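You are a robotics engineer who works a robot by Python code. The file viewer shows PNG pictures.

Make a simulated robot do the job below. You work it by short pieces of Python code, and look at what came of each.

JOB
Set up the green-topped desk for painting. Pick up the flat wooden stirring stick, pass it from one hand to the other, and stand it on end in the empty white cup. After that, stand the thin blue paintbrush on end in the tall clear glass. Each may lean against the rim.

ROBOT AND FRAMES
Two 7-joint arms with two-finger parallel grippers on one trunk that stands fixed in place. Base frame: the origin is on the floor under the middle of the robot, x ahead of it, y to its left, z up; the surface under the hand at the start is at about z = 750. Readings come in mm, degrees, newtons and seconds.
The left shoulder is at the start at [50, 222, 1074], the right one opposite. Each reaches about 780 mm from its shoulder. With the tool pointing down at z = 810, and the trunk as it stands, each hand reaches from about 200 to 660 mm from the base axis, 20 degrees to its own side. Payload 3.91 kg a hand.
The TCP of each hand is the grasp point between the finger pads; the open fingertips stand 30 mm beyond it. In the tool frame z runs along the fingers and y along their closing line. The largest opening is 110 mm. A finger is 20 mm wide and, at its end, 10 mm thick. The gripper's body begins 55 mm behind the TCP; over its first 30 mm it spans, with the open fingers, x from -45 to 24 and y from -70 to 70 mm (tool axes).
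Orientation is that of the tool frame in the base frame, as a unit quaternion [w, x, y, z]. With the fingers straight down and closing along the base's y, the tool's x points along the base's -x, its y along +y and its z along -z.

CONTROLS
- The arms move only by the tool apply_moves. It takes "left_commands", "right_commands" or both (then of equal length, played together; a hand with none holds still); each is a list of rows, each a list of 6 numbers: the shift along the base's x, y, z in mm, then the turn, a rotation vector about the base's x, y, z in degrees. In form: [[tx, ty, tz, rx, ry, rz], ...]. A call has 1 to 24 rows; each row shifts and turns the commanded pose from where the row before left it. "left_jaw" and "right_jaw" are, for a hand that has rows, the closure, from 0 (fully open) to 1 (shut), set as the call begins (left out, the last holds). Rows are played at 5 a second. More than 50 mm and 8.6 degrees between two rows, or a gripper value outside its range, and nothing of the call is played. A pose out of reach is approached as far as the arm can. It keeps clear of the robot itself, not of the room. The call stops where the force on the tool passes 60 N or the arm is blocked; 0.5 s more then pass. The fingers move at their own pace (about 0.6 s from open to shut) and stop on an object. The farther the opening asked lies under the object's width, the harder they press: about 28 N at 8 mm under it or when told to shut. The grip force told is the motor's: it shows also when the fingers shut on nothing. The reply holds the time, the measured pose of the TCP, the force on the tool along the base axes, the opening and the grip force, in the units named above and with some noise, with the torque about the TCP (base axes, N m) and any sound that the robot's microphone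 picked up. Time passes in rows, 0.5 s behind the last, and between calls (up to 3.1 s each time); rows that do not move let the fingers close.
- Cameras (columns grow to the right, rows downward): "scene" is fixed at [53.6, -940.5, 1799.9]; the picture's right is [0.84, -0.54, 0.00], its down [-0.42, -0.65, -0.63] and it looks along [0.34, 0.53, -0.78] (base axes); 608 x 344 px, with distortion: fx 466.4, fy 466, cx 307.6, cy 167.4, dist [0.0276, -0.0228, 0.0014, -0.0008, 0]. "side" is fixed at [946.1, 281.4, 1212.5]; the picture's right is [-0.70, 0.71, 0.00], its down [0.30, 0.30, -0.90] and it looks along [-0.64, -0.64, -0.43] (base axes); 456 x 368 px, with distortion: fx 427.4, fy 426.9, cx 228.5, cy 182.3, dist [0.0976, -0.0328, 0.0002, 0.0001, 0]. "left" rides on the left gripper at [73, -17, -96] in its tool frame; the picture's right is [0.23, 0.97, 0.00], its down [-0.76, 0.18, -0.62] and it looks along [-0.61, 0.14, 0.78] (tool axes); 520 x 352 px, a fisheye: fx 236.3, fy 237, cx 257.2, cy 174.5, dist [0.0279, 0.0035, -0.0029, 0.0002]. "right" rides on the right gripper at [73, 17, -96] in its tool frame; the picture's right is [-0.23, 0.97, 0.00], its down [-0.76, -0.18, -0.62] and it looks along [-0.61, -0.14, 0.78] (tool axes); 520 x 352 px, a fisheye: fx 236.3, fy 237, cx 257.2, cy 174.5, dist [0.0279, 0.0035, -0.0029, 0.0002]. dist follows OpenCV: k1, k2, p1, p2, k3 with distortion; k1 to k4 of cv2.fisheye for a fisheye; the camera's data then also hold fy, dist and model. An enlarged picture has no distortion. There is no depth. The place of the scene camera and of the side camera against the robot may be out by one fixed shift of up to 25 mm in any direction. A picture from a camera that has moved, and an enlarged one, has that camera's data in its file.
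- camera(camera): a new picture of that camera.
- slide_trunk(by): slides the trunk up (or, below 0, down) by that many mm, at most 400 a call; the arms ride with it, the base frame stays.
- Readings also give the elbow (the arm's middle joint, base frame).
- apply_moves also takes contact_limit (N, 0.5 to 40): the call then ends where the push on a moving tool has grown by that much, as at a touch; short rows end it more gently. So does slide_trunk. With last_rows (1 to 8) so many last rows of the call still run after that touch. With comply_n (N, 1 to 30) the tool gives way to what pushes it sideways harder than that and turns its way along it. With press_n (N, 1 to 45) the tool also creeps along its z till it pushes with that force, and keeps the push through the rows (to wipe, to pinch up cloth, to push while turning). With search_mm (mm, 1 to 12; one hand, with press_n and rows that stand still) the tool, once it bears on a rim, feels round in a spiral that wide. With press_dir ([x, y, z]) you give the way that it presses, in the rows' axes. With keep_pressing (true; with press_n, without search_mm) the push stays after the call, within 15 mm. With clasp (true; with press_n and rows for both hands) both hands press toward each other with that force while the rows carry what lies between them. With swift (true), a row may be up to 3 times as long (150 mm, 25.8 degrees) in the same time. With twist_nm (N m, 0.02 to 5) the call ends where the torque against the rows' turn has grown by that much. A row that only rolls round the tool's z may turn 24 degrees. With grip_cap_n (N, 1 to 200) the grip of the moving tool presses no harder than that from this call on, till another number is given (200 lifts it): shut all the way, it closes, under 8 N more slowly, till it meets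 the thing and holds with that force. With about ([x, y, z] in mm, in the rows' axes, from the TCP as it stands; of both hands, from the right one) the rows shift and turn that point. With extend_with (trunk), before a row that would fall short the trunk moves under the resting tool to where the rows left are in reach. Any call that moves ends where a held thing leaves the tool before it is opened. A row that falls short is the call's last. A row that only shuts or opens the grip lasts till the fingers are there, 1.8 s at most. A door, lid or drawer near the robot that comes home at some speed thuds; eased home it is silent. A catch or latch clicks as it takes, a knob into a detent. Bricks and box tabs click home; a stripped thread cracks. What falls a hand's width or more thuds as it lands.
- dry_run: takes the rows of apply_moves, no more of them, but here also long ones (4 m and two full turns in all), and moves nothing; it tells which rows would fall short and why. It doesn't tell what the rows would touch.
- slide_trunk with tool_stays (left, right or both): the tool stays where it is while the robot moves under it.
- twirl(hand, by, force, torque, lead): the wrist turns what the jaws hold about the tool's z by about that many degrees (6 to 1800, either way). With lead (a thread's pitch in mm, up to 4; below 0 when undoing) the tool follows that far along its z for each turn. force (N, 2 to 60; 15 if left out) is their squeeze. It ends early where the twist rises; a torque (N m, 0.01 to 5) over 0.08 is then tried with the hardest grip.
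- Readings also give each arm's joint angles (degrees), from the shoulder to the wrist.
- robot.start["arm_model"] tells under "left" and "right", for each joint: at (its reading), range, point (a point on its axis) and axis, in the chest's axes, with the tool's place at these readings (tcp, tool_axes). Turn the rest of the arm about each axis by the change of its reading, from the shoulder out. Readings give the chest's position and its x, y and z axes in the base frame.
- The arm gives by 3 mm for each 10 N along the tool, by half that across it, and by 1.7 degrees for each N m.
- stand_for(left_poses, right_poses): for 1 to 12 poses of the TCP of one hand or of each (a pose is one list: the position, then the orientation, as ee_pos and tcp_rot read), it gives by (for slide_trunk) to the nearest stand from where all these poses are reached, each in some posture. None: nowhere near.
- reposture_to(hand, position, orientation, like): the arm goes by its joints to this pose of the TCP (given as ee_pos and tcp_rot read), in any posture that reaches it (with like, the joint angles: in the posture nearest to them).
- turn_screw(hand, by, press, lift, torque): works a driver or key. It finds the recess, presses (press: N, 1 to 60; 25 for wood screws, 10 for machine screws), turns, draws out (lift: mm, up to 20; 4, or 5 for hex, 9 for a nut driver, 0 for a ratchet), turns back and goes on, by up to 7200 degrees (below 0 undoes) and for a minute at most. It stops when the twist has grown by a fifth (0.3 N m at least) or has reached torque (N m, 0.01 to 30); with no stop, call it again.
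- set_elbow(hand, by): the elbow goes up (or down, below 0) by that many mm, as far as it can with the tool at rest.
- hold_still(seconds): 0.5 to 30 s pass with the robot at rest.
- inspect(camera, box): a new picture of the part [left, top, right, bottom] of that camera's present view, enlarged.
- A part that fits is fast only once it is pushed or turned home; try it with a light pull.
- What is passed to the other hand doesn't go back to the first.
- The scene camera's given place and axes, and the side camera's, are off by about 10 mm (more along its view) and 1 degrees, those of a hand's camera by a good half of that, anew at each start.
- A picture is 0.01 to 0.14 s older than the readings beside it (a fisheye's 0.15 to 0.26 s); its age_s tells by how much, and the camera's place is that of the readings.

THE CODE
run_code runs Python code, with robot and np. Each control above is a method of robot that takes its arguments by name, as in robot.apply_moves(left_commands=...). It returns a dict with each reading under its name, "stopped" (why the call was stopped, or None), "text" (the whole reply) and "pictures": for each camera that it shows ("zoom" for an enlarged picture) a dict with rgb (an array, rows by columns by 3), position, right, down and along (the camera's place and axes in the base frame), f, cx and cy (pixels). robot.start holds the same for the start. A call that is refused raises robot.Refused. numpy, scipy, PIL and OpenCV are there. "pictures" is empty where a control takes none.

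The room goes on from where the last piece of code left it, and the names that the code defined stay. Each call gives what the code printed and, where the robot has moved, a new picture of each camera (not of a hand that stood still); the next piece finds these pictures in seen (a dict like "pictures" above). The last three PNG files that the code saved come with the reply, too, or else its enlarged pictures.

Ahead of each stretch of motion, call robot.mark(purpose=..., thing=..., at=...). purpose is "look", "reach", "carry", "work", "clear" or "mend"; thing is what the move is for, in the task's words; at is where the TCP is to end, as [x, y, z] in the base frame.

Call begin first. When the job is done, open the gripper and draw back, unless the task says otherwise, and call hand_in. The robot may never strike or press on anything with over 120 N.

Request:
begin()

```text
The code runs in /workdir/runs/start0.
time: 0.0
left_ee_pos: [431.2, -29.7, 992.7]
left_tcp_rot: [0.0, 0.0, 1.0, 0.0]
left_wrist_force: [0.0, -0.6, 0.2]
left_moment: [0.03, -0.03, 0.04]
left_gripper_width: 110.2
left_grip_force: 0.1
left_joint angles: [91.5, 5.0, -71.0, 81.4, 88.6, -109.1, 76.5]
left_elbow: [346.6, 226.7, 1087.9]
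right_ee_pos: [299.4, -345.6, 1010.9]
right_tcp_rot: [0.0, 0.0, 1.0, 0.0]
right_wrist_force: [-1.2, -0.3, 0.0]
right_moment: [0.03, 0.02, 0.02]
right_gripper_width: 109.8
right_grip_force: 0.0
right_joint angles: [74.5, 82.6, -44.9, 125.0, -73.6, 115.2, -134.7]
right_elbow: [101.9, -515.7, 1069.3]
trunk travel left (down, up): [-316.0, 167.0]
chest position: [0.2, -0.2, 1074.6]
chest axes: [[1.0, 0.0, 0.0], [0.0, 1.0, 0.0], [0.0, 0.0, 1.0]]
at 0 s; pictures: scene, right, left, side
```

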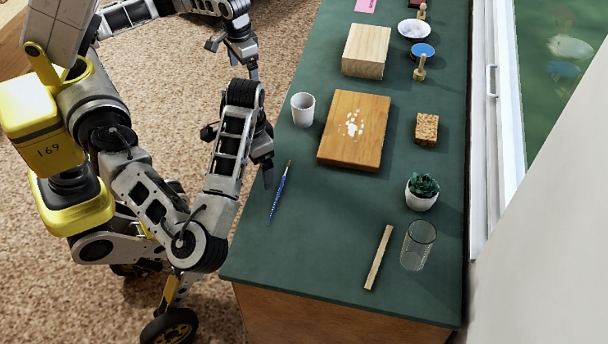

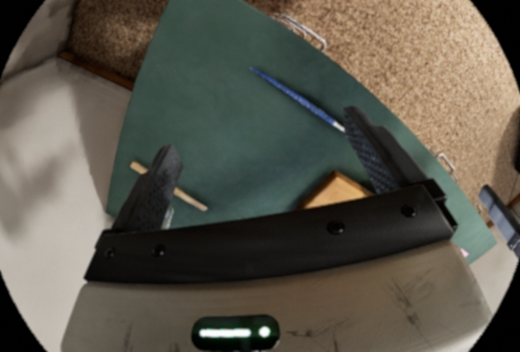

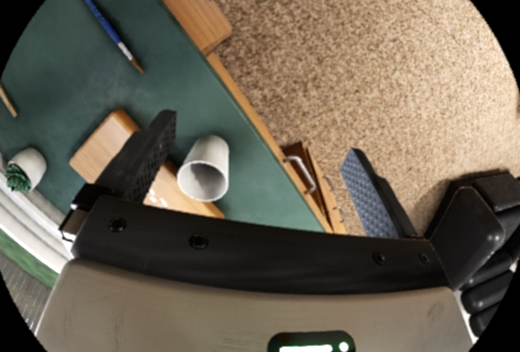

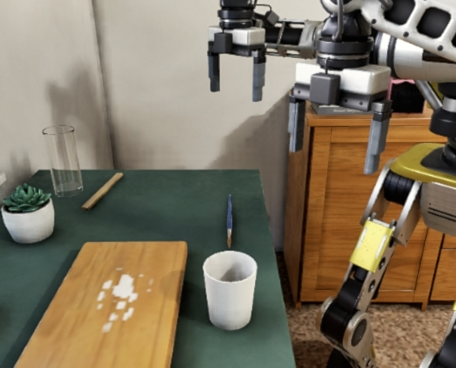

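```python
import pprint
st=robot.start
print(st.keys())
for k,v in st['pictures'].items():
    print(k,{a:(b if a!='rgb' else b.shape) for a,b in v.items()})
pprint.pprint(st['arm_model'])
from PIL import Image
z={}
z['sc_stick']=robot.inspect(camera='scene',box=[340,200,460,300])['pictures']['zoom']
z['sc_brush']=robot.inspect(camera='scene',box=[230,140,340,240])['pictures']['zoom']
z['sc_cup']=robot.inspect(camera='scene',box=[265,75,345,140])['pictures']['zoom']
for k,v in z.items():
    print(k,{a:(b if a!='rgb' else b.shape) for a,b in v.items()})
```

```text
dict_keys(['stopped', 'text', 'time', 'left_ee_pos', 'left_tcp_rot', 'left_wrist_force', 'left_moment', 'left_gripper_width', 'left_grip_force', 'left_joint angles', 'left_elbow', 'right_ee_pos', 'right_tcp_rot', 'right_wrist_force', 'right_moment', 'right_gripper_width', 'right_grip_force', 'right_joint angles', 'right_elbow', 'trunk travel left (down, up)', 'chest position', 'chest axes', 'pictures', 'arm_model'])
scene {'position': array([  53.6, -940.5, 1799.9]), 'right': array([ 0.8437, -0.5369,  0.    ]), 'down': array([-0.4163, -0.6542, -0.6314]), 'along': array([ 0.339 ,  0.5327, -0.7755]), 'f': 466.4, 'cx': 307.6, 'cy': 167.4, 'fy': 466.0, 'dist': array([ 0.0276, -0.0228,  0.0014, -0.0008,  0.    ]), 'model': 'radial', 'age_s': 0.117, 'rgb': (344, 608, 3)}
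right {'position': array([ 227.5, -326.1, 1105.8]), 'right': array([ 0.2272,  0.9739, -0.001 ]), 'down': array([ 0.7615, -0.1769,  0.6235]), 'along': array([ 0.607 , -0.1424, -0.7818]), 'f': 236.3, 'cx': 257.2, 'cy': 174.5, 'fy': 237.0, 'dist': array([ 0.0279,  0.0035, -0.0029,  0.0002]), 'model': 'fisheye', 'age_s': 0.241, 'rgb': (352, 520, 3)}
left {'position': array([ 358.2,  -48.1, 1087.9]), 'right': array([-2.283e-01,  9.736e-01,  6.000e-04]), 'down': array([0.7616, 0.1783, 0.623 ]), 'along': array([ 0.6065,  0.1426, -0.7822]), 'f': 236.3, 'cx': 257.2, 'cy': 174.5, 'fy': 237.0, 'dist': array([ 0.0279,  0.0035, -0.0029,  0.0002]), 'model': 'fisheye', 'age_s': 0.189, 'rgb': (352, 520, 3)}
side {'position': array([ 946.1,  281.4, 1212.5]), 'right': array([-0.7025,  0.7117,  0.    ]), 'down': array([ 0.3032,  0.2993, -0.9047]), 'along': array([-0.6439, -0.6356, -0.426 ]), 'f': 427.4, 'cx': 228.5, 'cy': 182.3, 'fy': 426.9, 'dist': array([ 0.0976, -0.0328,  0.0002,  0.0001,  0.    ]), 'model': 'radial', 'age_s': 0.116, 'rgb': (368, 456, 3)}
{'left': {'at': [91.49, 5.04, -71.04, 81.44, 88.63, -109.1, 76.51],
          'axis': [[0.0, -1.0, 0.0],
                   [-0.026, 0.0, 0.9997],
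                   [-0.9958, -0.0878, -0.0259],
                   [0.0531, -0.3236, -0.9447],
                   [-0.222, 0.9185, -0.3271],
                   [-0.9721, -0.2348, 0.0004],
                   [0.0004, 0.0, 1.0]],
          'point': [[50.0, 157.8, 0.0],
                    [50.0, 222.2, 0.0],
                    [138.9, 230.1, 2.3],
                    [347.8, 229.5, 14.2],
                    [387.8, 149.4, 43.9],
                    [431.2, -30.5, 108.0],
                    [431.2, -30.5, 53.0]],
          'range': [[-66.0, 170.0],
                    [-23.0, 147.0],
                    [-147.0, 147.0],
                    [2.0, 144.0],
                    [-164.0, 164.0],
                    [-115.0, 115.0],
                    [-172.0, 172.0]],
          'slides': [False, False, False, False, False, False, False],
          'tcp': [431.2, -30.5, -82.0],
          'tool_axes': [[-1.0, -0.0015, 0.0004],
                        [-0.0015, 1.0, 0.0],
                        [-0.0004, 0.0, -1.0]]},
 'right': {'at': [74.48, 82.59, -44.94, 125.01, -73.63, 115.16, -134.74],
           'axis': [[0.0, -1.0, 0.0],
                    [-0.2675, 0.0, -0.9636],
                    [0.1242, -0.9917, -0.0345],
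                    [-0.4874, -0.0912, 0.8684],
                    [0.6367, 0.6434, 0.4249],
                    [-0.7107, 0.7035, -0.0004],
                    [0.0001, -0.0005, -1.0]],
           'point': [[50.0, -157.8, 0.0],
                     [50.0, -222.2, 0.0],
                     [61.1, -310.8, -3.1],
                     [104.2, -515.5, -0.4],
                     [174.9, -471.4, 43.9],
                     [299.6, -345.4, 127.1],
                     [299.6, -345.5, 72.1]],
           'range': [[-66.0, 170.0],
                     [-23.0, 147.0],
                     [-147.0, 147.0],
                     [2.0, 144.0],
                     [-164.0, 164.0],
                     [-115.0, 115.0],
                     [-172.0, 172.0]],
           'slides': [False, False, False, False, False, False, False],
           'tcp': [299.6, -345.5, -62.9],
           'tool_axes': [[-1.0, -0.0006, -0.0001],
                         [-0.0006, 1.0, -0.0005],
                         [0.0001, -0.0005, -1.0]]}}
sc_stick {'position': array([  53.6, -940.5, 1799.9]), 'right': array([ 0.8437, -0.5369,  0.    ]), 'down': array([-0.4163, -0.6542, -0.6314]), 'along': array([ 0.339 ,  0.5327, -0.7755]), 'f': 1615.1, 'cx': -15.4, 'cy': -112.5, 'age_s': 0.117, 'rgb': (346, 608, 3)}
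sc_brush {'position': array([  53.6, -940.5, 1799.9]), 'right': array([ 0.8437, -0.5369,  0.    ]), 'down': array([-0.4163, -0.6542, -0.6314]), 'along': array([ 0.339 ,  0.5327, -0.7755]), 'f': 1611.2, 'cx': 381.8, 'cy': 94.8, 'age_s': 0.117, 'rgb': (346, 608, 3)}
sc_cup {'position': array([  53.6, -940.5, 1799.9]), 'right': array([ 0.8437, -0.5369,  0.    ]), 'down': array([-0.4163, -0.6542, -0.6314]), 'along': array([ 0.339 ,  0.5327, -0.7755]), 'f': 2477.5, 'cx': 317.6, 'cy': 490.9, 'age_s': 0.117, 'rgb': (346, 608, 3)}
at 0 s; pictures: 002_zoom.png, 003_zoom.png, 004_zoom.png
```

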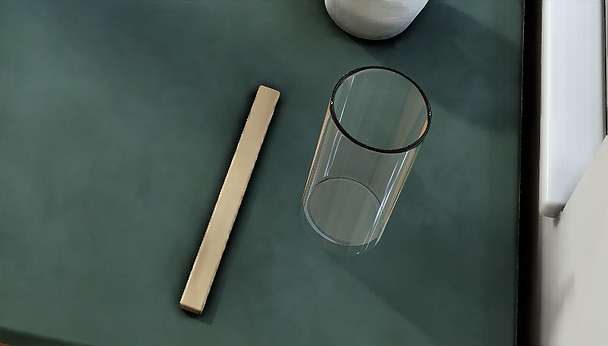

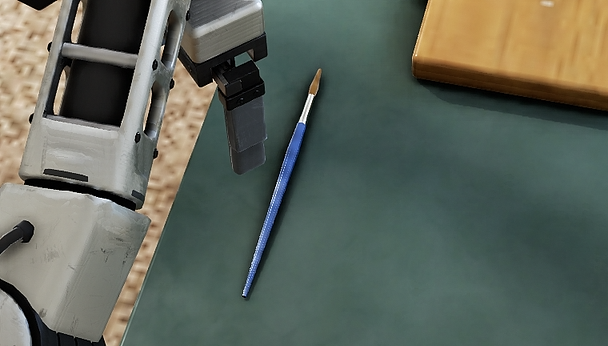

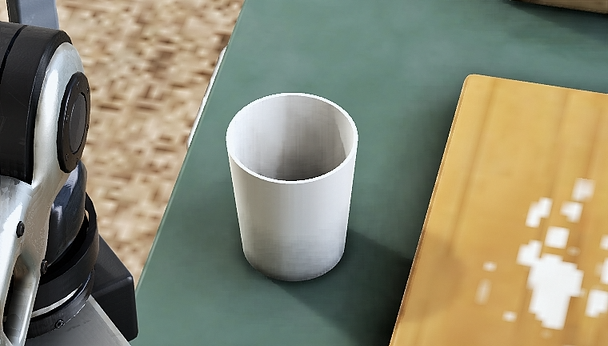

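```python
z['si_stick']=robot.inspect(camera='side',box=[30,115,140,220])['pictures']['zoom']
z['si_brush']=robot.inspect(camera='side',box=[190,185,270,260])['pictures']['zoom']
z['si_cup']=robot.inspect(camera='side',box=[180,240,280,340])['pictures']['zoom']
for k,v in z.items():
    print(k,{a:(b if a!='rgb' else b.shape) for a,b in v.items()})
```

```text
sc_stick {'position': array([  53.6, -940.5, 1799.9]), 'right': array([ 0.8437, -0.5369,  0.    ]), 'down': array([-0.4163, -0.6542, -0.6314]), 'along': array([ 0.339 ,  0.5327, -0.7755]), 'f': 1615.1, 'cx': -15.4, 'cy': -112.5, 'age_s': 0.117, 'rgb': (346, 608, 3)}
sc_brush {'position': array([  53.6, -940.5, 1799.9]), 'right': array([ 0.8437, -0.5369,  0.    ]), 'down': array([-0.4163, -0.6542, -0.6314]), 'along': array([ 0.339 ,  0.5327, -0.7755]), 'f': 1611.2, 'cx': 381.8, 'cy': 94.8, 'age_s': 0.117, 'rgb': (346, 608, 3)}
sc_cup {'position': array([  53.6, -940.5, 1799.9]), 'right': array([ 0.8437, -0.5369,  0.    ]), 'down': array([-0.4163, -0.6542, -0.6314]), 'along': array([ 0.339 ,  0.5327, -0.7755]), 'f': 2477.5, 'cx': 317.6, 'cy': 490.9, 'age_s': 0.117, 'rgb': (346, 608, 3)}
si_stick {'position': array([ 946.1,  281.4, 1212.5]), 'right': array([-0.7025,  0.7117,  0.    ]), 'down': array([ 0.3032,  0.2993, -0.9047]), 'along': array([-0.6439, -0.6356, -0.426 ]), 'f': 1523.2, 'cx': 731.9, 'cy': 238.5, 'age_s': 0.116, 'rgb': (373, 456, 3)}
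si_brush {'position': array([ 946.1,  281.4, 1212.5]), 'right': array([-0.7025,  0.7117,  0.    ]), 'down': array([ 0.3032,  0.2993, -0.9047]), 'along': array([-0.6439, -0.6356, -0.426 ]), 'f': 2127.5, 'cx': 220.4, 'cy': -13.6, 'age_s': 0.116, 'rgb': (373, 456, 3)}
si_cup {'position': array([ 946.1,  281.4, 1212.5]), 'right': array([-0.7025,  0.7117,  0.    ]), 'down': array([ 0.3032,  0.2993, -0.9047]), 'along': array([-0.6439, -0.6356, -0.426 ]), 'f': 1618.1, 'cx': 222.2, 'cy': -218.0, 'age_s': 0.116, 'rgb': (373, 456, 3)}
at 0 s; pictures: 005_zoom.png, 006_zoom.png, 007_zoom.png
```

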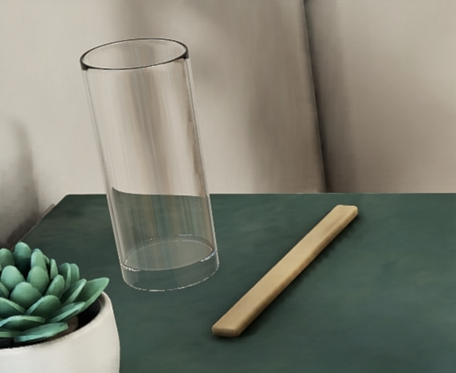

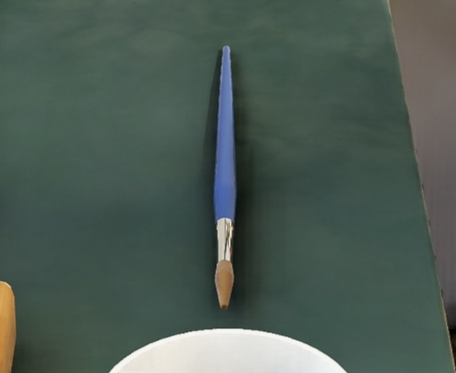

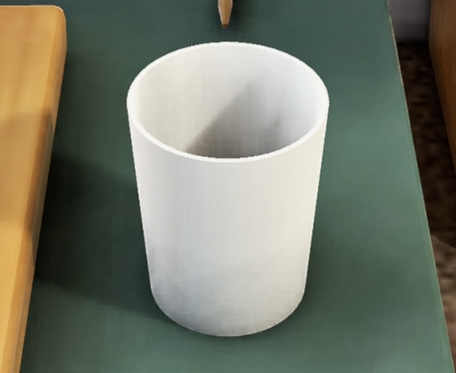

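```python
z['r_stick']=robot.inspect(camera='right',box=[110,130,230,240])['pictures']['zoom']
z['r_brush']=robot.inspect(camera='right',box=[235,40,375,160])['pictures']['zoom']
z['l_cup']=robot.inspect(camera='left',box=[150,120,260,220])['pictures']['zoom']
for k,v in z.items():
    if k[1]=='_': print(k,{a:(b if a!='rgb' else b.shape) for a,b in v.items()})
```

```text
r_stick {'position': array([ 227.5, -326.1, 1105.8]), 'right': array([ 0.2272,  0.9739, -0.001 ]), 'down': array([ 0.7615, -0.1769,  0.6235]), 'along': array([ 0.607 , -0.1424, -0.7818]), 'f': 848.9, 'cx': 618.0, 'cy': 214.3, 'age_s': 0.241, 'rgb': (520, 520, 3)}
r_brush {'position': array([ 227.5, -326.1, 1105.8]), 'right': array([ 0.2272,  0.9739, -0.001 ]), 'down': array([ 0.7615, -0.1769,  0.6235]), 'along': array([ 0.607 , -0.1424, -0.7818]), 'f': 731.1, 'cx': 76.3, 'cy': 534.8, 'age_s': 0.241, 'rgb': (520, 520, 3)}
l_cup {'position': array([ 358.2,  -48.1, 1087.9]), 'right': array([-2.283e-01,  9.736e-01,  6.000e-04]), 'down': array([0.7616, 0.1783, 0.623 ]), 'along': array([ 0.6065,  0.1426, -0.7822]), 'f': 1029.0, 'cx': 507.3, 'cy': 281.6, 'age_s': 0.189, 'rgb': (520, 520, 3)}
at 0 s; pictures: 008_zoom.png, 009_zoom.png, 010_zoom.png
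```

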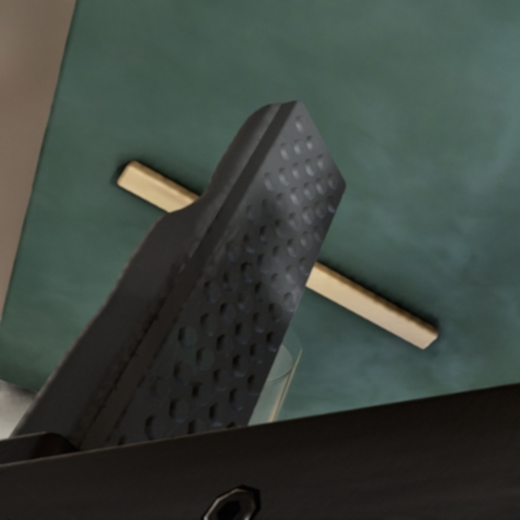

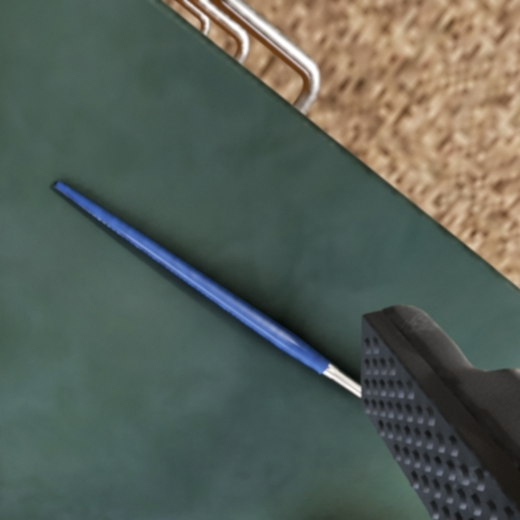

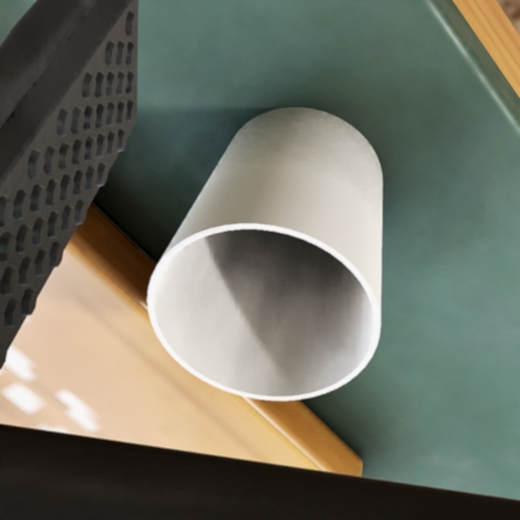

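```python
import cv2
from scipy.spatial.transform import Rotation as R
np.set_printoptions(precision=1,suppress=True)
def ray(p,u,v):
    fx=p['f'];fy=p.get('fy',fx)
    if 'dist' in p:
        K=np.array([[fx,0,p['cx']],[0,fy,p['cy']],[0,0,1.]])
        pt=np.array([[[u,v]]],float)
        if p['model']=='fisheye': x,y=cv2.fisheye.undistortPoints(pt,K,np.array(p['dist'],float))[0,0]
        else: x,y=cv2.undistortPoints(pt,K,np.array(p['dist'],float))[0,0]
    else: x=(u-p['cx'])/fx;y=(v-p['cy'])/fy
    d=x*p['right']+y*p['down']+p['along']
    return np.array(p['position'],float),d/np.linalg.norm(d)
def onz(p,u,v,zz):
    o,d=ray(p,u,v);return o+d*(zz-o[2])/d[2]
def proj(p,X):
    X=np.atleast_2d(np.array(X,float))-p['position']
    c=np.stack([X@p['right'],X@p['down'],X@p['along']],1)
    fx=p['f'];fy=p.get('fy',fx)
    K=np.array([[fx,0,p['cx']],[0,fy,p['cy']],[0,0,1.]])
    if 'dist' in p:
        if p['model']=='fisheye': return cv2.fisheye.projectPoints(c[None],np.zeros(3),np.zeros(3),K,np.array(p['dist'],float))[0].reshape(-1,2)
        return cv2.projectPoints(c,np.zeros(3),np.zeros(3),K,np.array(p['dist'],float))[0].reshape(-1,2)
    return np.stack([fx*c[:,0]/c[:,2]+p['cx'],fy*c[:,1]/c[:,2]+p['cy']],1)
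def tri(*obs):
    A=np.zeros((3,3));b=np.zeros(3);rs=[ray(*o) for o in obs]
    for o,d in rs:
        M=np.eye(3)-np.outer(d,d);A+=M;b+=M@o
    X=np.linalg.solve(A,b)
    return X,np.array([np.linalg.norm(np.cross(X-o,d)) for o,d in rs])
pts={'stick_near':[('sc_stick',191,307),('si_stick',347,207),('r_stick',126,173)],
'stick_far':[('sc_stick',269.5,88),('si_stick',225,329),('r_stick',430,340)],
'brush_end':[('sc_brush',244.5,296),('si_brush',226,46),('r_brush',56,185)],
'brush_ferr':[('sc_brush',301.5,123),('si_brush',225,219),('r_brush',326,369)],
'brush_tip':[('sc_brush',320,69),('si_brush',224.5,308)],
'cup_rim':[('sc_cup',292,137.5),('si_cup',228,101),('l_cup',264,311)],
'glass_rim':[('sc_stick',380.5,109.5),('si_stick',134.5,54)],
'glass_bot':[('sc_stick',341,220),('si_stick',171,270)],
}
for k,o in pts.items():
    X,e=tri(*[(z[n],u,v) for n,u,v in o]);print(k,X,e)
    for n,u,v in o: print('    ',n,onz(z[n],u,v,755 if 'rim' not in k else X[2]))
```

```text
stick_near [ 421.8 -621.   763.9] [6.5 4.5 8.8]
     sc_stick [ 430.3 -613.3  755. ]
     si_stick [ 415.2 -641.5  755. ]
     r_stick [ 416.9 -627.9  755. ]
stick_far [ 575.4 -516.2  762.9] [10.   4.4 11.7]
     sc_stick [ 587.3 -503.9  755. ]
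     si_stick [ 572.2 -533.6  755. ]
     r_stick [ 568.2 -521.7  755. ]
brush_end [ 308.1 -346.   764.6] [8.3 4.  9.1]
     sc_brush [ 316.7 -332.9  755. ]
     si_brush [ 300.2 -352.5  755. ]
     r_brush [ 304.3 -353.6  755. ]
brush_ferr [ 424.8 -232.2  766.9] [11.6  2.1 11.7]
     sc_brush [ 438.4 -212.5  755. ]
     si_brush [ 412.5 -242.7  755. ]
     r_brush [ 421.9 -238.6  755. ]
brush_tip [ 475.  -181.8  770. ] [0.2 0.2]
     sc_brush [ 481.3 -170.8  755. ]
     si_brush [ 458.8 -197.4  755. ]
cup_rim [586.8 -70.3 844.5] [9.9 1.8 9.7]
     sc_cup [596.7 -60.2 844.5]
     si_cup [588.9 -68.1 844.5]
     l_cup [575.4 -74.4 844.5]
glass_rim [ 559.4 -620.6  911.3] [2.3 2.3]
     sc_stick [ 557.1 -619.8  911.3]
     si_stick [ 560.5 -623.9  911.3]
glass_bot [ 560.1 -620.8  761.2] [2.4 2.4]
     sc_stick [ 560.7 -617.9  755. ]
     si_stick [ 556.3 -635.7  755. ]
at 0 s; pictures: none, as the robot has not moved
```

```python
z['si_lh']=robot.inspect(camera='side',box=[275,55,405,185])['pictures']['zoom']
z['si_rh']=robot.inspect(camera='side',box=[195,20,285,110])['pictures']['zoom']
z['sc_h']=robot.inspect(camera='scene',box=[190,10,310,200])['pictures']['zoom']
for n,h in (('si_lh','left'),('si_rh','right'),('sc_brush','right'),('sc_h','left')):
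    P=np.array(st[h+'_ee_pos'])
    for sy in (-1,1):
        print(n,sy,[proj(z[n],P+[sx*10,sy*yy,-30])[0] for sx in(-1,1) for yy in (55,65)])
```

```text
si_lh -1 [array([107.5, 286.7]), array([ 92.8, 282. ]), array([ 85.2, 296.5]), array([ 70.4, 291.6])]
si_lh 1 [array([289.3, 344.7]), array([308. , 350.6]), array([268.4, 356.8]), array([287.2, 363. ])]
si_rh -1 [array([134.2, 310.7]), array([121.2, 307.5]), array([106.7, 317.3]), array([ 93.7, 314. ])]
si_rh 1 [array([290. , 348.8]), array([305.4, 352.6]), array([262.6, 356.5]), array([278. , 360.4])]
sc_brush -1 [array([235.7, 200.5]), array([243.6, 211.6]), array([263.6, 186.5]), array([271.6, 197.4])]
sc_brush 1 [array([154.1,  85.4]), array([147.1,  75.5]), array([181. ,  72.9]), array([173.9,  63.2])]
sc_h -1 [array([305.4, 158.9]), array([308.6, 162.9]), array([317.5, 153.9]), array([320.8, 157.9])]
sc_h 1 [array([271.1, 117.3]), array([268.2, 113.7]), array([282.9, 112.7]), array([279.9, 109.2])]
at 0 s; pictures: 011_zoom.png, 012_zoom.png, 013_zoom.png
```

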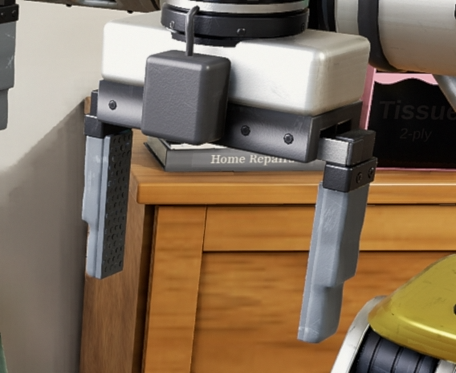

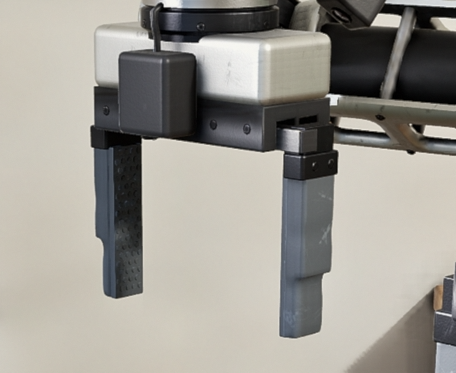

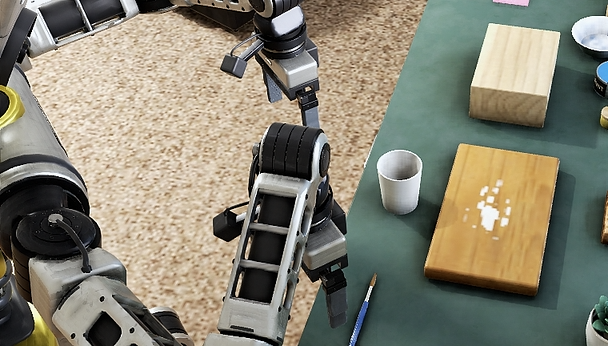

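```python
z['l_a']=robot.inspect(camera='left',box=[70,20,200,150])['pictures']['zoom']
z['l_b']=robot.inspect(camera='left',box=[310,120,410,220])['pictures']['zoom']
z['r_b']=robot.inspect(camera='right',box=[290,90,410,210])['pictures']['zoom']
for n,h in (('l_a','left'),('l_b','left'),('r_b','right'),('r_stick','right')):
    P=np.array(st[h+'_ee_pos'])
    for sy in (-1,1):
        print(n,sy,[proj(z[n],P+[sx*10,sy*yy,-30])[0] for sx in(-1,1) for yy in (55,65)])
```

```text
l_a -1 [array([445.7, 405.5]), array([402.1, 396.2]), array([445.9, 476.8]), array([406.1, 469.1])]
l_a 1 [array([868.6, 495.2]), array([902.6, 502.4]), array([836.5, 552.6]), array([868.2, 558.8])]
l_b -1 [array([-597.5,    9. ]), array([-675.3,   -7.5]), array([-597. ,  136.5]), array([-668.1,  122.7])]
l_b 1 [array([158.2, 169.3]), array([218.9, 182.2]), array([100.9, 271.9]), array([157.6, 282.9])]
r_b -1 [array([-439.9,  266.1]), array([-490.5,  276.8]), array([-391.4,  352.1]), array([-438.7,  361.2])]
r_b 1 [array([190.6, 132.7]), array([255.6, 118.9]), array([190.6, 239.5]), array([249.9, 228. ])]
r_stick -1 [array([278.2, 112.1]), array([225.4, 123.3]), array([328.8, 201.8]), array([279.5, 211.3])]
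r_stick 1 [array([936. , -27.1]), array([1003.7,  -41.5]), array([936. ,  84.3]), array([997.9,  72.4])]
at 0 s; pictures: 014_zoom.png, 015_zoom.png, 016_zoom.png
```

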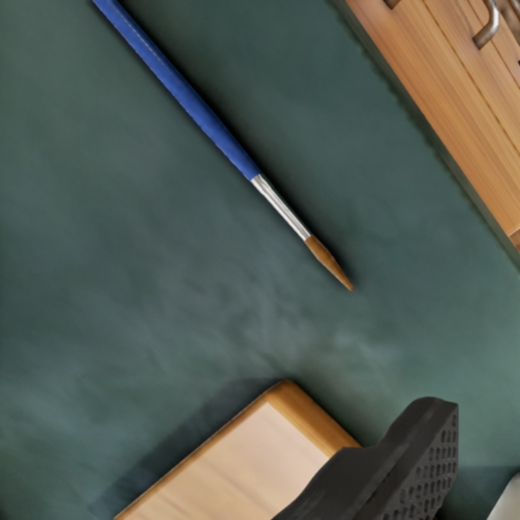

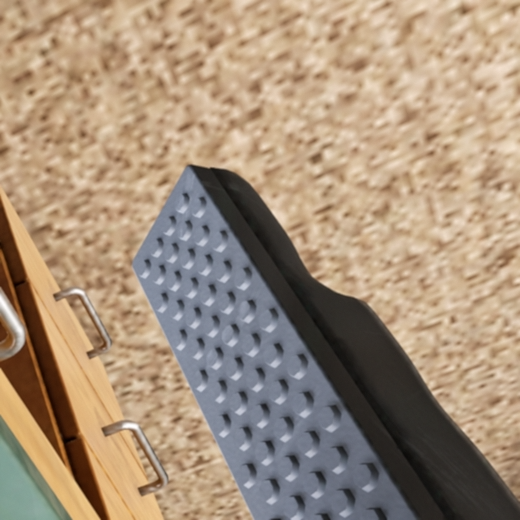

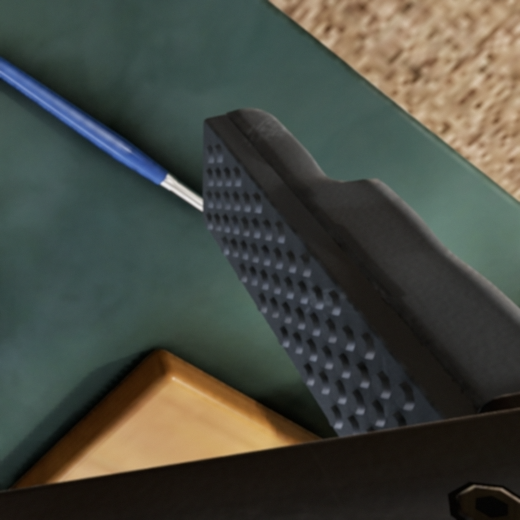

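```python
z['si_board']=robot.inspect(camera='side',box=[70,215,200,300])['pictures']['zoom']
z['sc_board']=robot.inspect(camera='scene',box=[300,135,400,185])['pictures']['zoom']
z['sc_lh']=robot.inspect(camera='scene',box=[200,20,290,90])['pictures']['zoom']
```

```text
at 0 s; pictures: 017_zoom.png, 018_zoom.png, 019_zoom.png
```

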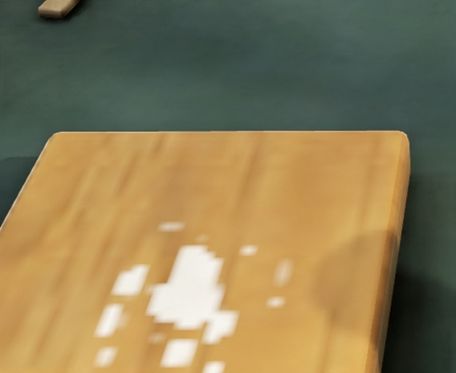

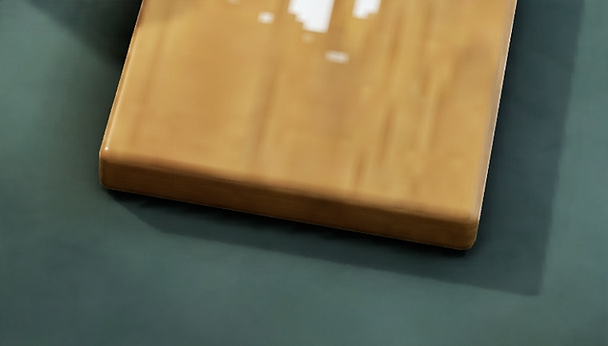

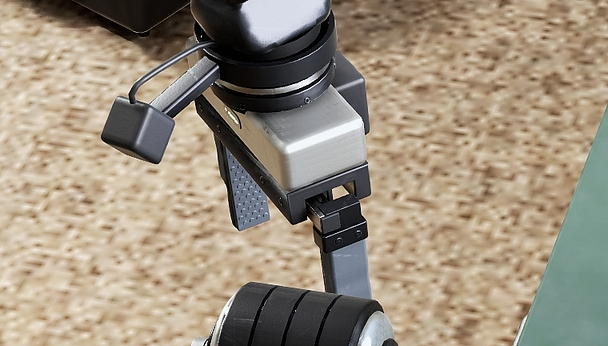

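```python
from scipy.optimize import least_squares
def camof(n):
    return {'sc':'scene','si':'side','l':'left','r':'right'}[n.split('_')[0]]
CAMS=['scene','side','left','right']
cal={c:np.zeros(6) for c in CAMS}
def fix(p,cam,c=None):
    c=cal[cam] if c is None else c
    M=np.stack([p['right'],p['down'],p['along']],1)
    M2=M@R.from_rotvec(np.radians(c[3:])).as_matrix()
    q=dict(p);q['position']=p['position']+M@c[:3]
    q['right'],q['down'],q['along']=M2.T
    return q
PL=np.array(st['left_ee_pos']);PR=np.array(st['right_ee_pos'])
def ft(P,x,y): return P+np.array([x,y,-30.])
known=[('si_lh',122,271,ft(PL,-10,-55)),('si_lh',101,278,ft(PL,10,-55)),('si_lh',298,339,ft(PL,10,55)),('si_lh',316,344,ft(PL,10,65)),
('si_rh',143,292,ft(PR,-10,-55)),('si_rh',117,298,ft(PR,10,-55)),('si_rh',279,336,ft(PR,10,55)),('si_rh',295,339,ft(PR,10,65)),('si_rh',322,332,ft(PR,-10,65)),
('sc_brush',238,175,ft(PR,-10,-65)),('sc_brush',266,162,ft(PR,10,-65)),
('sc_lh',240,231,ft(PL,-10,55)),('sc_lh',270,219,ft(PL,10,55)),
('l_a',458,403,ft(PL,-10,-55)),('l_a',458,472,ft(PL,10,-55)),('l_b',190,165,ft(PL,-10,55)),('l_b',133,264,ft(PL,10,55)),
('r_b',204,120,ft(PR,-10,55)),('r_b',203,220,ft(PR,10,55)),('r_stick',299,100,ft(PR,-10,-55)),('r_stick',346,184,ft(PR,10,-55))]
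pts['brush_ferr'].append(('l_a',256,177)) if len(pts['brush_ferr'])==3 else None
pts['brush_tip'].append(('l_a',353,290)) if len(pts['brush_tip'])==2 else None
pts['brush_f2']=[('sc_brush',312,94),('si_brush',224.5,262),('l_a',308,238)]
pts['board']=[('sc_board',103,153),('si_board',405,132),('l_a',268,399),('r_b',166,373)]
pts['board2']=[('sc_board',475,217),('si_board',55,133)]
pts['spot']=[('sc_board',337,57),('si_board',171,227)]
pts['spot2']=[('sc_board',265,18),('si_board',249,250)]
def BA(pts,known,verbose=True):
    names=list(pts)
    X0=[tri(*[(z[n],u,v) for n,u,v in pts[k]])[0] for k in names]
    def res(x):
        cs={c:x[6*i:6*i+6] for i,c in enumerate(CAMS)};sh=x[24:27];Xs=x[27:].reshape(-1,3)
        fz={n:fix(p,camof(n),cs[camof(n)]) for n,p in z.items()}
        r=[]
        def e(n,u,v,X,s):
            p=fz[n];d=(X-p['position'])@p['along']
            return (proj(p,X)[0]-[u,v])*d/p['f']/s
        for n,u,v,X in known: r+=list(e(n,u,v,X,1.0))
        for k,X in zip(names,Xs):
            for n,u,v in pts[k]: r+=list(e(n,u,v,X,2.5 if k in('glass_bot','board','board2') else 1.0))
        for c in CAMS:
            p=st['pictures'][c];M=np.stack([p['right'],p['down'],p['along']],1)
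            if c in('scene','side'):
                r+=list((cs[c][:3]-M.T@sh)/[7,7,12]);r+=list(cs[c][3:]/0.7)
            else: r+=list(cs[c][:3]/[4,4,6]);r+=list(cs[c][3:]/0.4)
        r+=list(sh/12)
        return np.array(r)
    s=least_squares(res,np.r_[np.zeros(27),np.ravel(X0)])
    C=np.linalg.inv(s.jac.T@s.jac);sd=np.sqrt(np.diag(C))
    for i,c in enumerate(CAMS): cal[c]=s.x[6*i:6*i+6]
    out={k:X for k,X in zip(names,s.x[27:].reshape(-1,3))}
    if verbose:
        print('cost',s.cost,len(s.fun),np.abs(s.fun).max())
        for c in CAMS: print(c,np.round(cal[c],2).tolist())
        for k,d in zip(names,sd[27:].reshape(-1,3)): print(k,out[k],d)
    return out
W=BA(pts,known)
```

```text
cost 14.687328297751176 141 1.7890523096822786
scene [6.95, 17.44, -8.4, -0.22, -0.17, -0.29]
side [-3.25, 10.55, 23.97, 0.32, -0.23, 0.23]
left [-3.19, 1.14, 1.47, 0.18, -0.27, 0.17]
right [-2.9, 2.41, -2.98, -0.29, 0.06, 0.11]
stick_near [ 421.  -635.9  753.9] [1.3 1.9 1.7]
stick_far [ 575.  -527.4  755.2] [1.4 1.8 1.9]
brush_end [ 306.9 -356.6  751.1] [1.2 1.1 1.5]
brush_ferr [ 424.9 -240.3  757. ] [1.1 1.1 1.3]
brush_tip [ 468.  -198.5  756.2] [1.2 1.1 1.4]
cup_rim [586.2 -79.5 834.4] [1.2 1.  1.3]
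glass_rim [ 553.2 -638.   899.5] [1.4 1.9 1.9]
glass_bot [ 553.6 -639.   749.4] [2.4 3.  3.1]
brush_f2 [ 447.2 -218.8  757.3] [1.1 1.1 1.4]
board [ 532.1 -244.7  775.7] [1.8 1.7 2.2]
board2 [ 655.6 -368.4  776.7] [2.4 2.8 2.9]
spot [ 659.1 -255.5  779.1] [1.6 1.6 1.8]
spot2 [ 644.2 -216.1  779.2] [1.5 1.5 1.7]
at 0 s; pictures: none, as the robot has not moved
```

```python
fz={n:fix(p,camof(n)) for n,p in z.items()}
print('stick corners',[onz(fz['sc_stick'],u,v,756) for u,v in ((179,304),(202,311),(259,84),(281,91))])
print('stick corners side',[onz(fz['si_stick'],u,v,756) for u,v in ((336,205),(358,207),(211,328),(238,331))])
print('glass rim',[onz(fz['sc_stick'],u,v,899.5) for u,v in ((329,104),(432,114),(374,66),(387,153))])
print('cup rim',[onz(fz['l_cup'],u,v,834.4) for u,v in ((148,300),(381,320),(247,224),(279,401))])
print('cup bottom',[onz(fz['si_cup'],u,v,750) for u,v in ((151,288),(305,290),(229,336))])
print('plant',onz(fix(st['pictures']['scene'],'scene'),420,200,750),tri((fix(st['pictures']['scene'],'scene'),424,183),(fix(st['pictures']['side'],'side'),26,192)))
print('desk corners',[onz(fix(st['pictures']['scene'],'scene'),u,v,750) for u,v in ((219,274),(461,326),(320,5),(470,5))])
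print('brush w',onz(fz['si_brush'],214,196,756),onz(fz['si_brush'],237,196,756),onz(fz['si_brush'],218,120,754),onz(fz['si_brush'],233,120,754))
robot.inspect(camera='side',box=[70,165,135,215]);robot.inspect(camera='scene',box=[350,255,410,300]);robot.inspect(camera='scene',box=[380,150,608,344]);
```

```text
stick corners [array([ 414.5, -630.8,  756. ]), array([ 424.7, -643.2,  756. ]), array([ 570.6, -520.6,  756. ]), array([ 580.8, -534.3,  756. ])]
stick corners side [array([ 426.3, -641.4,  756. ]), array([ 417.2, -626.9,  756. ]), array([ 580.8, -533.4,  756. ]), array([ 571.3, -518.1,  756. ])]
glass rim [array([ 527.4, -617.1,  899.5]), array([ 578.5, -658. ,  899.5]), array([ 571. , -610.4,  899.5]), array([ 535.3, -664.3,  899.5])]
cup rim [array([ 588.9, -116.2,  834.4]), array([580.6, -42.7, 834.4]), array([552. , -87.6, 834.4]), array([625. , -71.6, 834.4])]
cup bottom [array([611. , -97.4, 750. ]), array([570. , -53.9, 750. ]), array([608. , -57.9, 750. ])]
plant [ 698.  -504.9  750. ] (array([ 686.9, -508.8,  839.4]), array([0.5, 0.5]))
desk corners [array([ 140.5, -412.9,  750. ]), array([ 547.9, -817.8,  750. ]), array([986.3, 436. , 750. ]), array([1493. ,  116.7,  750. ])]
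brush w [ 413.3 -257.9  756. ] [ 406.9 -251.3  756. ] [ 364.2 -304.5  754. ] [ 359.7 -299.8  754. ]
at 0 s; pictures: 020_zoom.png, 021_zoom.png, 022_zoom.png
```

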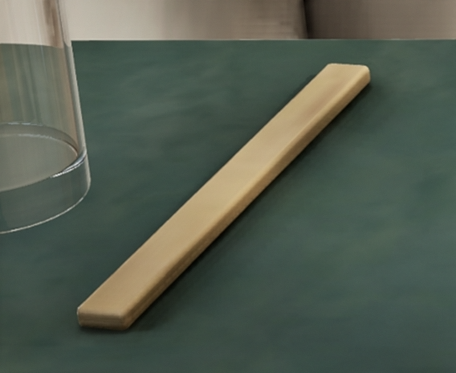

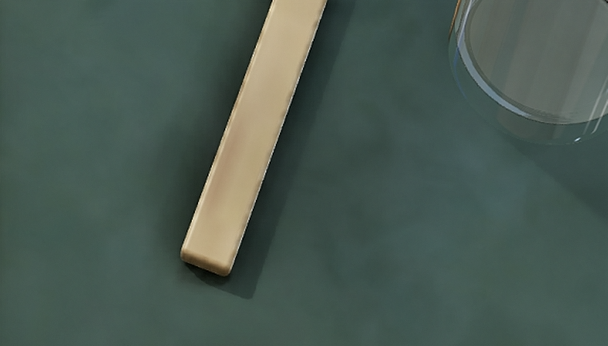

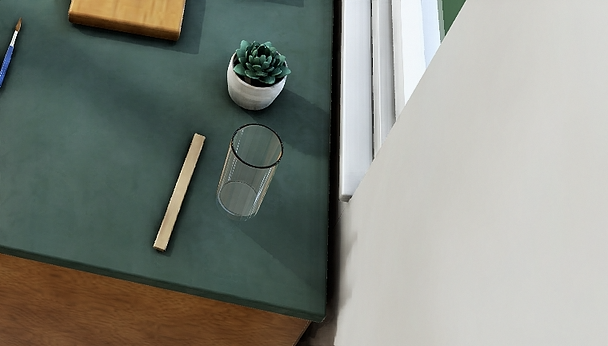

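```python
from scipy.spatial.transform import Slerp
from scipy.interpolate import CubicSpline, PchipInterpolator
def q2R(q): return R.from_quat([q[1],q[2],q[3],q[0]])
def R2q(r):
    x,y,zz,w=r.as_quat();return [float(w),float(x),float(y),float(zz)]
def unit(v): v=np.array(v,float);return v/np.linalg.norm(v)
def rot(ax,deg): return R.from_rotvec(unit(ax)*np.radians(deg))
R0=q2R([0,0,1,0]);X_,Y_,Z_=np.eye(3)
last=st
def pose(h,rd=None):
    rd=rd or last
    return np.array(rd[h+'_ee_pos'],float),q2R(rd[h+'_tcp_rot'])
def bez(P,t):
    P=[np.array(p,float) for p in P]
    while len(P)>1: P=[a*(1-t)+b*t for a,b in zip(P[:-1],P[1:])]
    return P[0]
def ease(n,a=0.25):
    t=(np.arange(n)+.5)/n;v=np.minimum(1,np.minimum(t,1-t)/a+0.15);s=np.r_[0,np.cumsum(v)];return s/s[-1]
def sm(t,a,b):
    u=np.clip((t-a)/(b-a),0,1);return 0.5*u+0.5*u*u*(3-2*u)
def path(ctrl,Ra,Rb,n,rw=(0,1)):
    d=(Rb*Ra.inv()).as_rotvec()
    return [(bez(ctrl,t),R.from_rotvec(d*(t if rw==(0,1) else sm(t,*rw)))*Ra) for t in ease(n)]
def rows(ps):
    return [[float(x) for x in np.r_[b[0]-a[0],np.degrees((b[1]*a[1].inv()).as_rotvec())]] for a,b in zip(ps[:-1],ps[1:])]
def chk(rs):
    a=np.array(rs);return len(a),round(np.linalg.norm(a[:,:3],axis=1).max(),1),round(np.linalg.norm(a[:,3:],axis=1).max(),1)
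def go(**k):
    global last
    last=robot.apply_moves(**k);print(last['text']);return last
SA=np.array([420.3,-636.5,753]);SB=np.array([575.5,-527.2,753]);sd_=unit(SB-SA);syaw=np.degrees(np.arctan2(sd_[1],sd_[0]))
CUP=np.array([586.2,-79.5]);GL=np.array([553.3,-638.2])
Rg=rot(Z_,syaw)*R0;Pg=SA+sd_*28;Pg[2]=781
print(syaw,Pg)
def handover(psi,eps,G,phi=35):
    # G: point of the stick held by the right hand
    Rr=rot(Z_,psi)*rot(Y_,-eps)*R0
    d=-Rr.apply(X_);nrm=Rr.apply(Z_);w=Rr.apply(Y_)
    Pr=G-nrm*28
    zl=-d*np.cos(np.radians(phi))-w*np.sin(np.radians(phi));yl=nrm;xl=np.cross(yl,zl)
    Rl=R.from_matrix(np.stack([xl,yl,zl],1))
    Pl=G+d*(165-28)-zl*12
    return Pr,Rr,Pl,Rl
Pr,Rr,Pl,Rl=handover(75,40,np.array([480,-300,920.]))
print(Pr,Rr.as_matrix().round(2).tolist(),Pl,Rl.as_matrix().round(2).tolist())
pr=pose('right');pl=pose('left')
print(robot.dry_run(right_commands=rows([pr,(Pg+[0,0,70],Rg),(Pg,Rg),(Pg+[-20,30,100],Rg),(Pr,Rr)]))['text'])
Rc=rot(Rr.apply(Y_),-33)*Rl
print(Rc.as_matrix().round(2).tolist())
print(robot.dry_run(left_commands=rows([pl,(Pl,Rl),(np.array([590,-35,1040]),Rc),(np.array([590,-30,925]),Rc)]))['text'])
BE=np.array([306.9,-356.6,752.5]);BT=np.array([468,-198.5,757.]);bd=unit(BT-BE);byaw=np.degrees(np.arctan2(bd[1],bd[0]))
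for tilt in (0,15,25):
  for yaw in (-40,-20,0,20):
    Rb=rot(Z_,byaw)*rot(Y_,tilt)*R0;Pb=BE+bd*155-Rb.apply(Z_)*26
    Rgl=rot(Z_,yaw)*rot(Y_,tilt-90)*R0;Pgl=np.r_[GL,762+155]-Rgl.apply(Z_)*26
    print(tilt,yaw,robot.dry_run(right_commands=rows([pr,(Pb+[0,0,70],Rb),(Pb,Rb),(Pb+[0,0,80],Rb),(Pgl+[0,0,165],Rgl),(Pgl,Rgl)]))['text'])
```

```text
35.15522037209549 [ 443.2 -620.4  781. ]
[ 475.3 -317.4  941.4] [[-0.2, -0.97, 0.17], [-0.74, 0.26, 0.62], [-0.64, 0.0, -0.77]] [ 502.5 -189.6 1014.4] [[-0.9, 0.17, 0.39], [-0.21, 0.62, -0.75], [-0.37, -0.77, -0.53]]
right hand would fall short: row 1, 2, 3, 4 (row 1: joint 7 at its end (1 is at the shoulder); short by 226.0 mm and 23.0 degrees; another posture of the arm reaches the last pose; with extend_with the robot looks for a place from which the rows are in reach)
[[-0.83, 0.25, 0.49], [0.05, 0.92, -0.38], [-0.55, -0.29, -0.78]]
every row is in reach
0 -40 right hand would fall short: row 4, 5 (row 4: joint 5 at its end (1 is at the shoulder); short by 53.0 mm and 14.0 degrees; another posture of the arm reaches the last pose; with extend_with the robot looks for a place from which the rows are in reach)
0 -20 right hand would fall short: row 4, 5 (row 4: joint 5 at its end (1 is at the shoulder); short by 9.0 mm and 2.0 degrees; another posture of the arm reaches the last pose; with extend_with the robot looks for a place from which the rows are in reach)
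0 0 right hand would fall short: row 4, 5 (row 4: joint 7 at its end (1 is at the shoulder); short by 440.0 mm and 94.0 degrees; another posture of the arm reaches the last pose; with extend_with the robot looks for a place from which the rows are in reach)
0 20 right hand would fall short: row 4, 5 (row 4: joint 7 at its end (1 is at the shoulder); short by 460.0 mm and 91.0 degrees; the last pose is in reach with the trunk moved by -50.0 mm; with extend_with the robot looks for a place from which the rows are in reach)
15 -40 right hand would fall short: row 5 (row 5: joint 5 at its end (1 is at the shoulder); short by 73.0 mm and 0.0 degrees; another posture of the arm reaches the last pose; with extend_with the robot looks for a place from which the rows are in reach)
15 -20 every row is in reach
15 0 right hand would fall short: row 4, 5 (row 4: joint 7 at its end (1 is at the shoulder); short by 428.0 mm and 90.0 degrees; another posture of the arm reaches the last pose; with extend_with the robot looks for a place from which the rows are in reach)
15 20 right hand would fall short: row 4, 5 (row 4: joint 7 at its end (1 is at the shoulder); short by 460.0 mm and 89.0 degrees; another posture of the arm reaches the last pose; with extend_with the robot looks for a place from which the rows are in reach)
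25 -40 right hand would fall short: row 2 (row 2: joint 7 at its end (1 is at the shoulder); short by 23.0 mm and 0.0 degrees; another posture of the arm reaches the last pose; with extend_with the robot looks for a place from which the rows are in reach)
25 -20 right hand would fall short: row 2 (row 2: joint 7 at its end (1 is at the shoulder); short by 23.0 mm and 0.0 degrees; another posture of the arm reaches the last pose; with extend_with the robot looks for a place from which the rows are in reach)
25 0 right hand would fall short: row 2, 4, 5 (row 2: joint 7 at its end (1 is at the shoulder); short by 23.0 mm and 0.0 degrees; another posture of the arm reaches the last pose; with extend_with the robot looks for a place from which the rows are in reach)
25 20 right hand would fall short: row 2, 4, 5 (row 2: joint 7 at its end (1 is at the shoulder); short by 23.0 mm and 0.0 degrees; another posture of the arm reaches the last pose; with extend_with the robot looks for a place from which the rows are in reach)
at 0 s; pictures: scene, side
```

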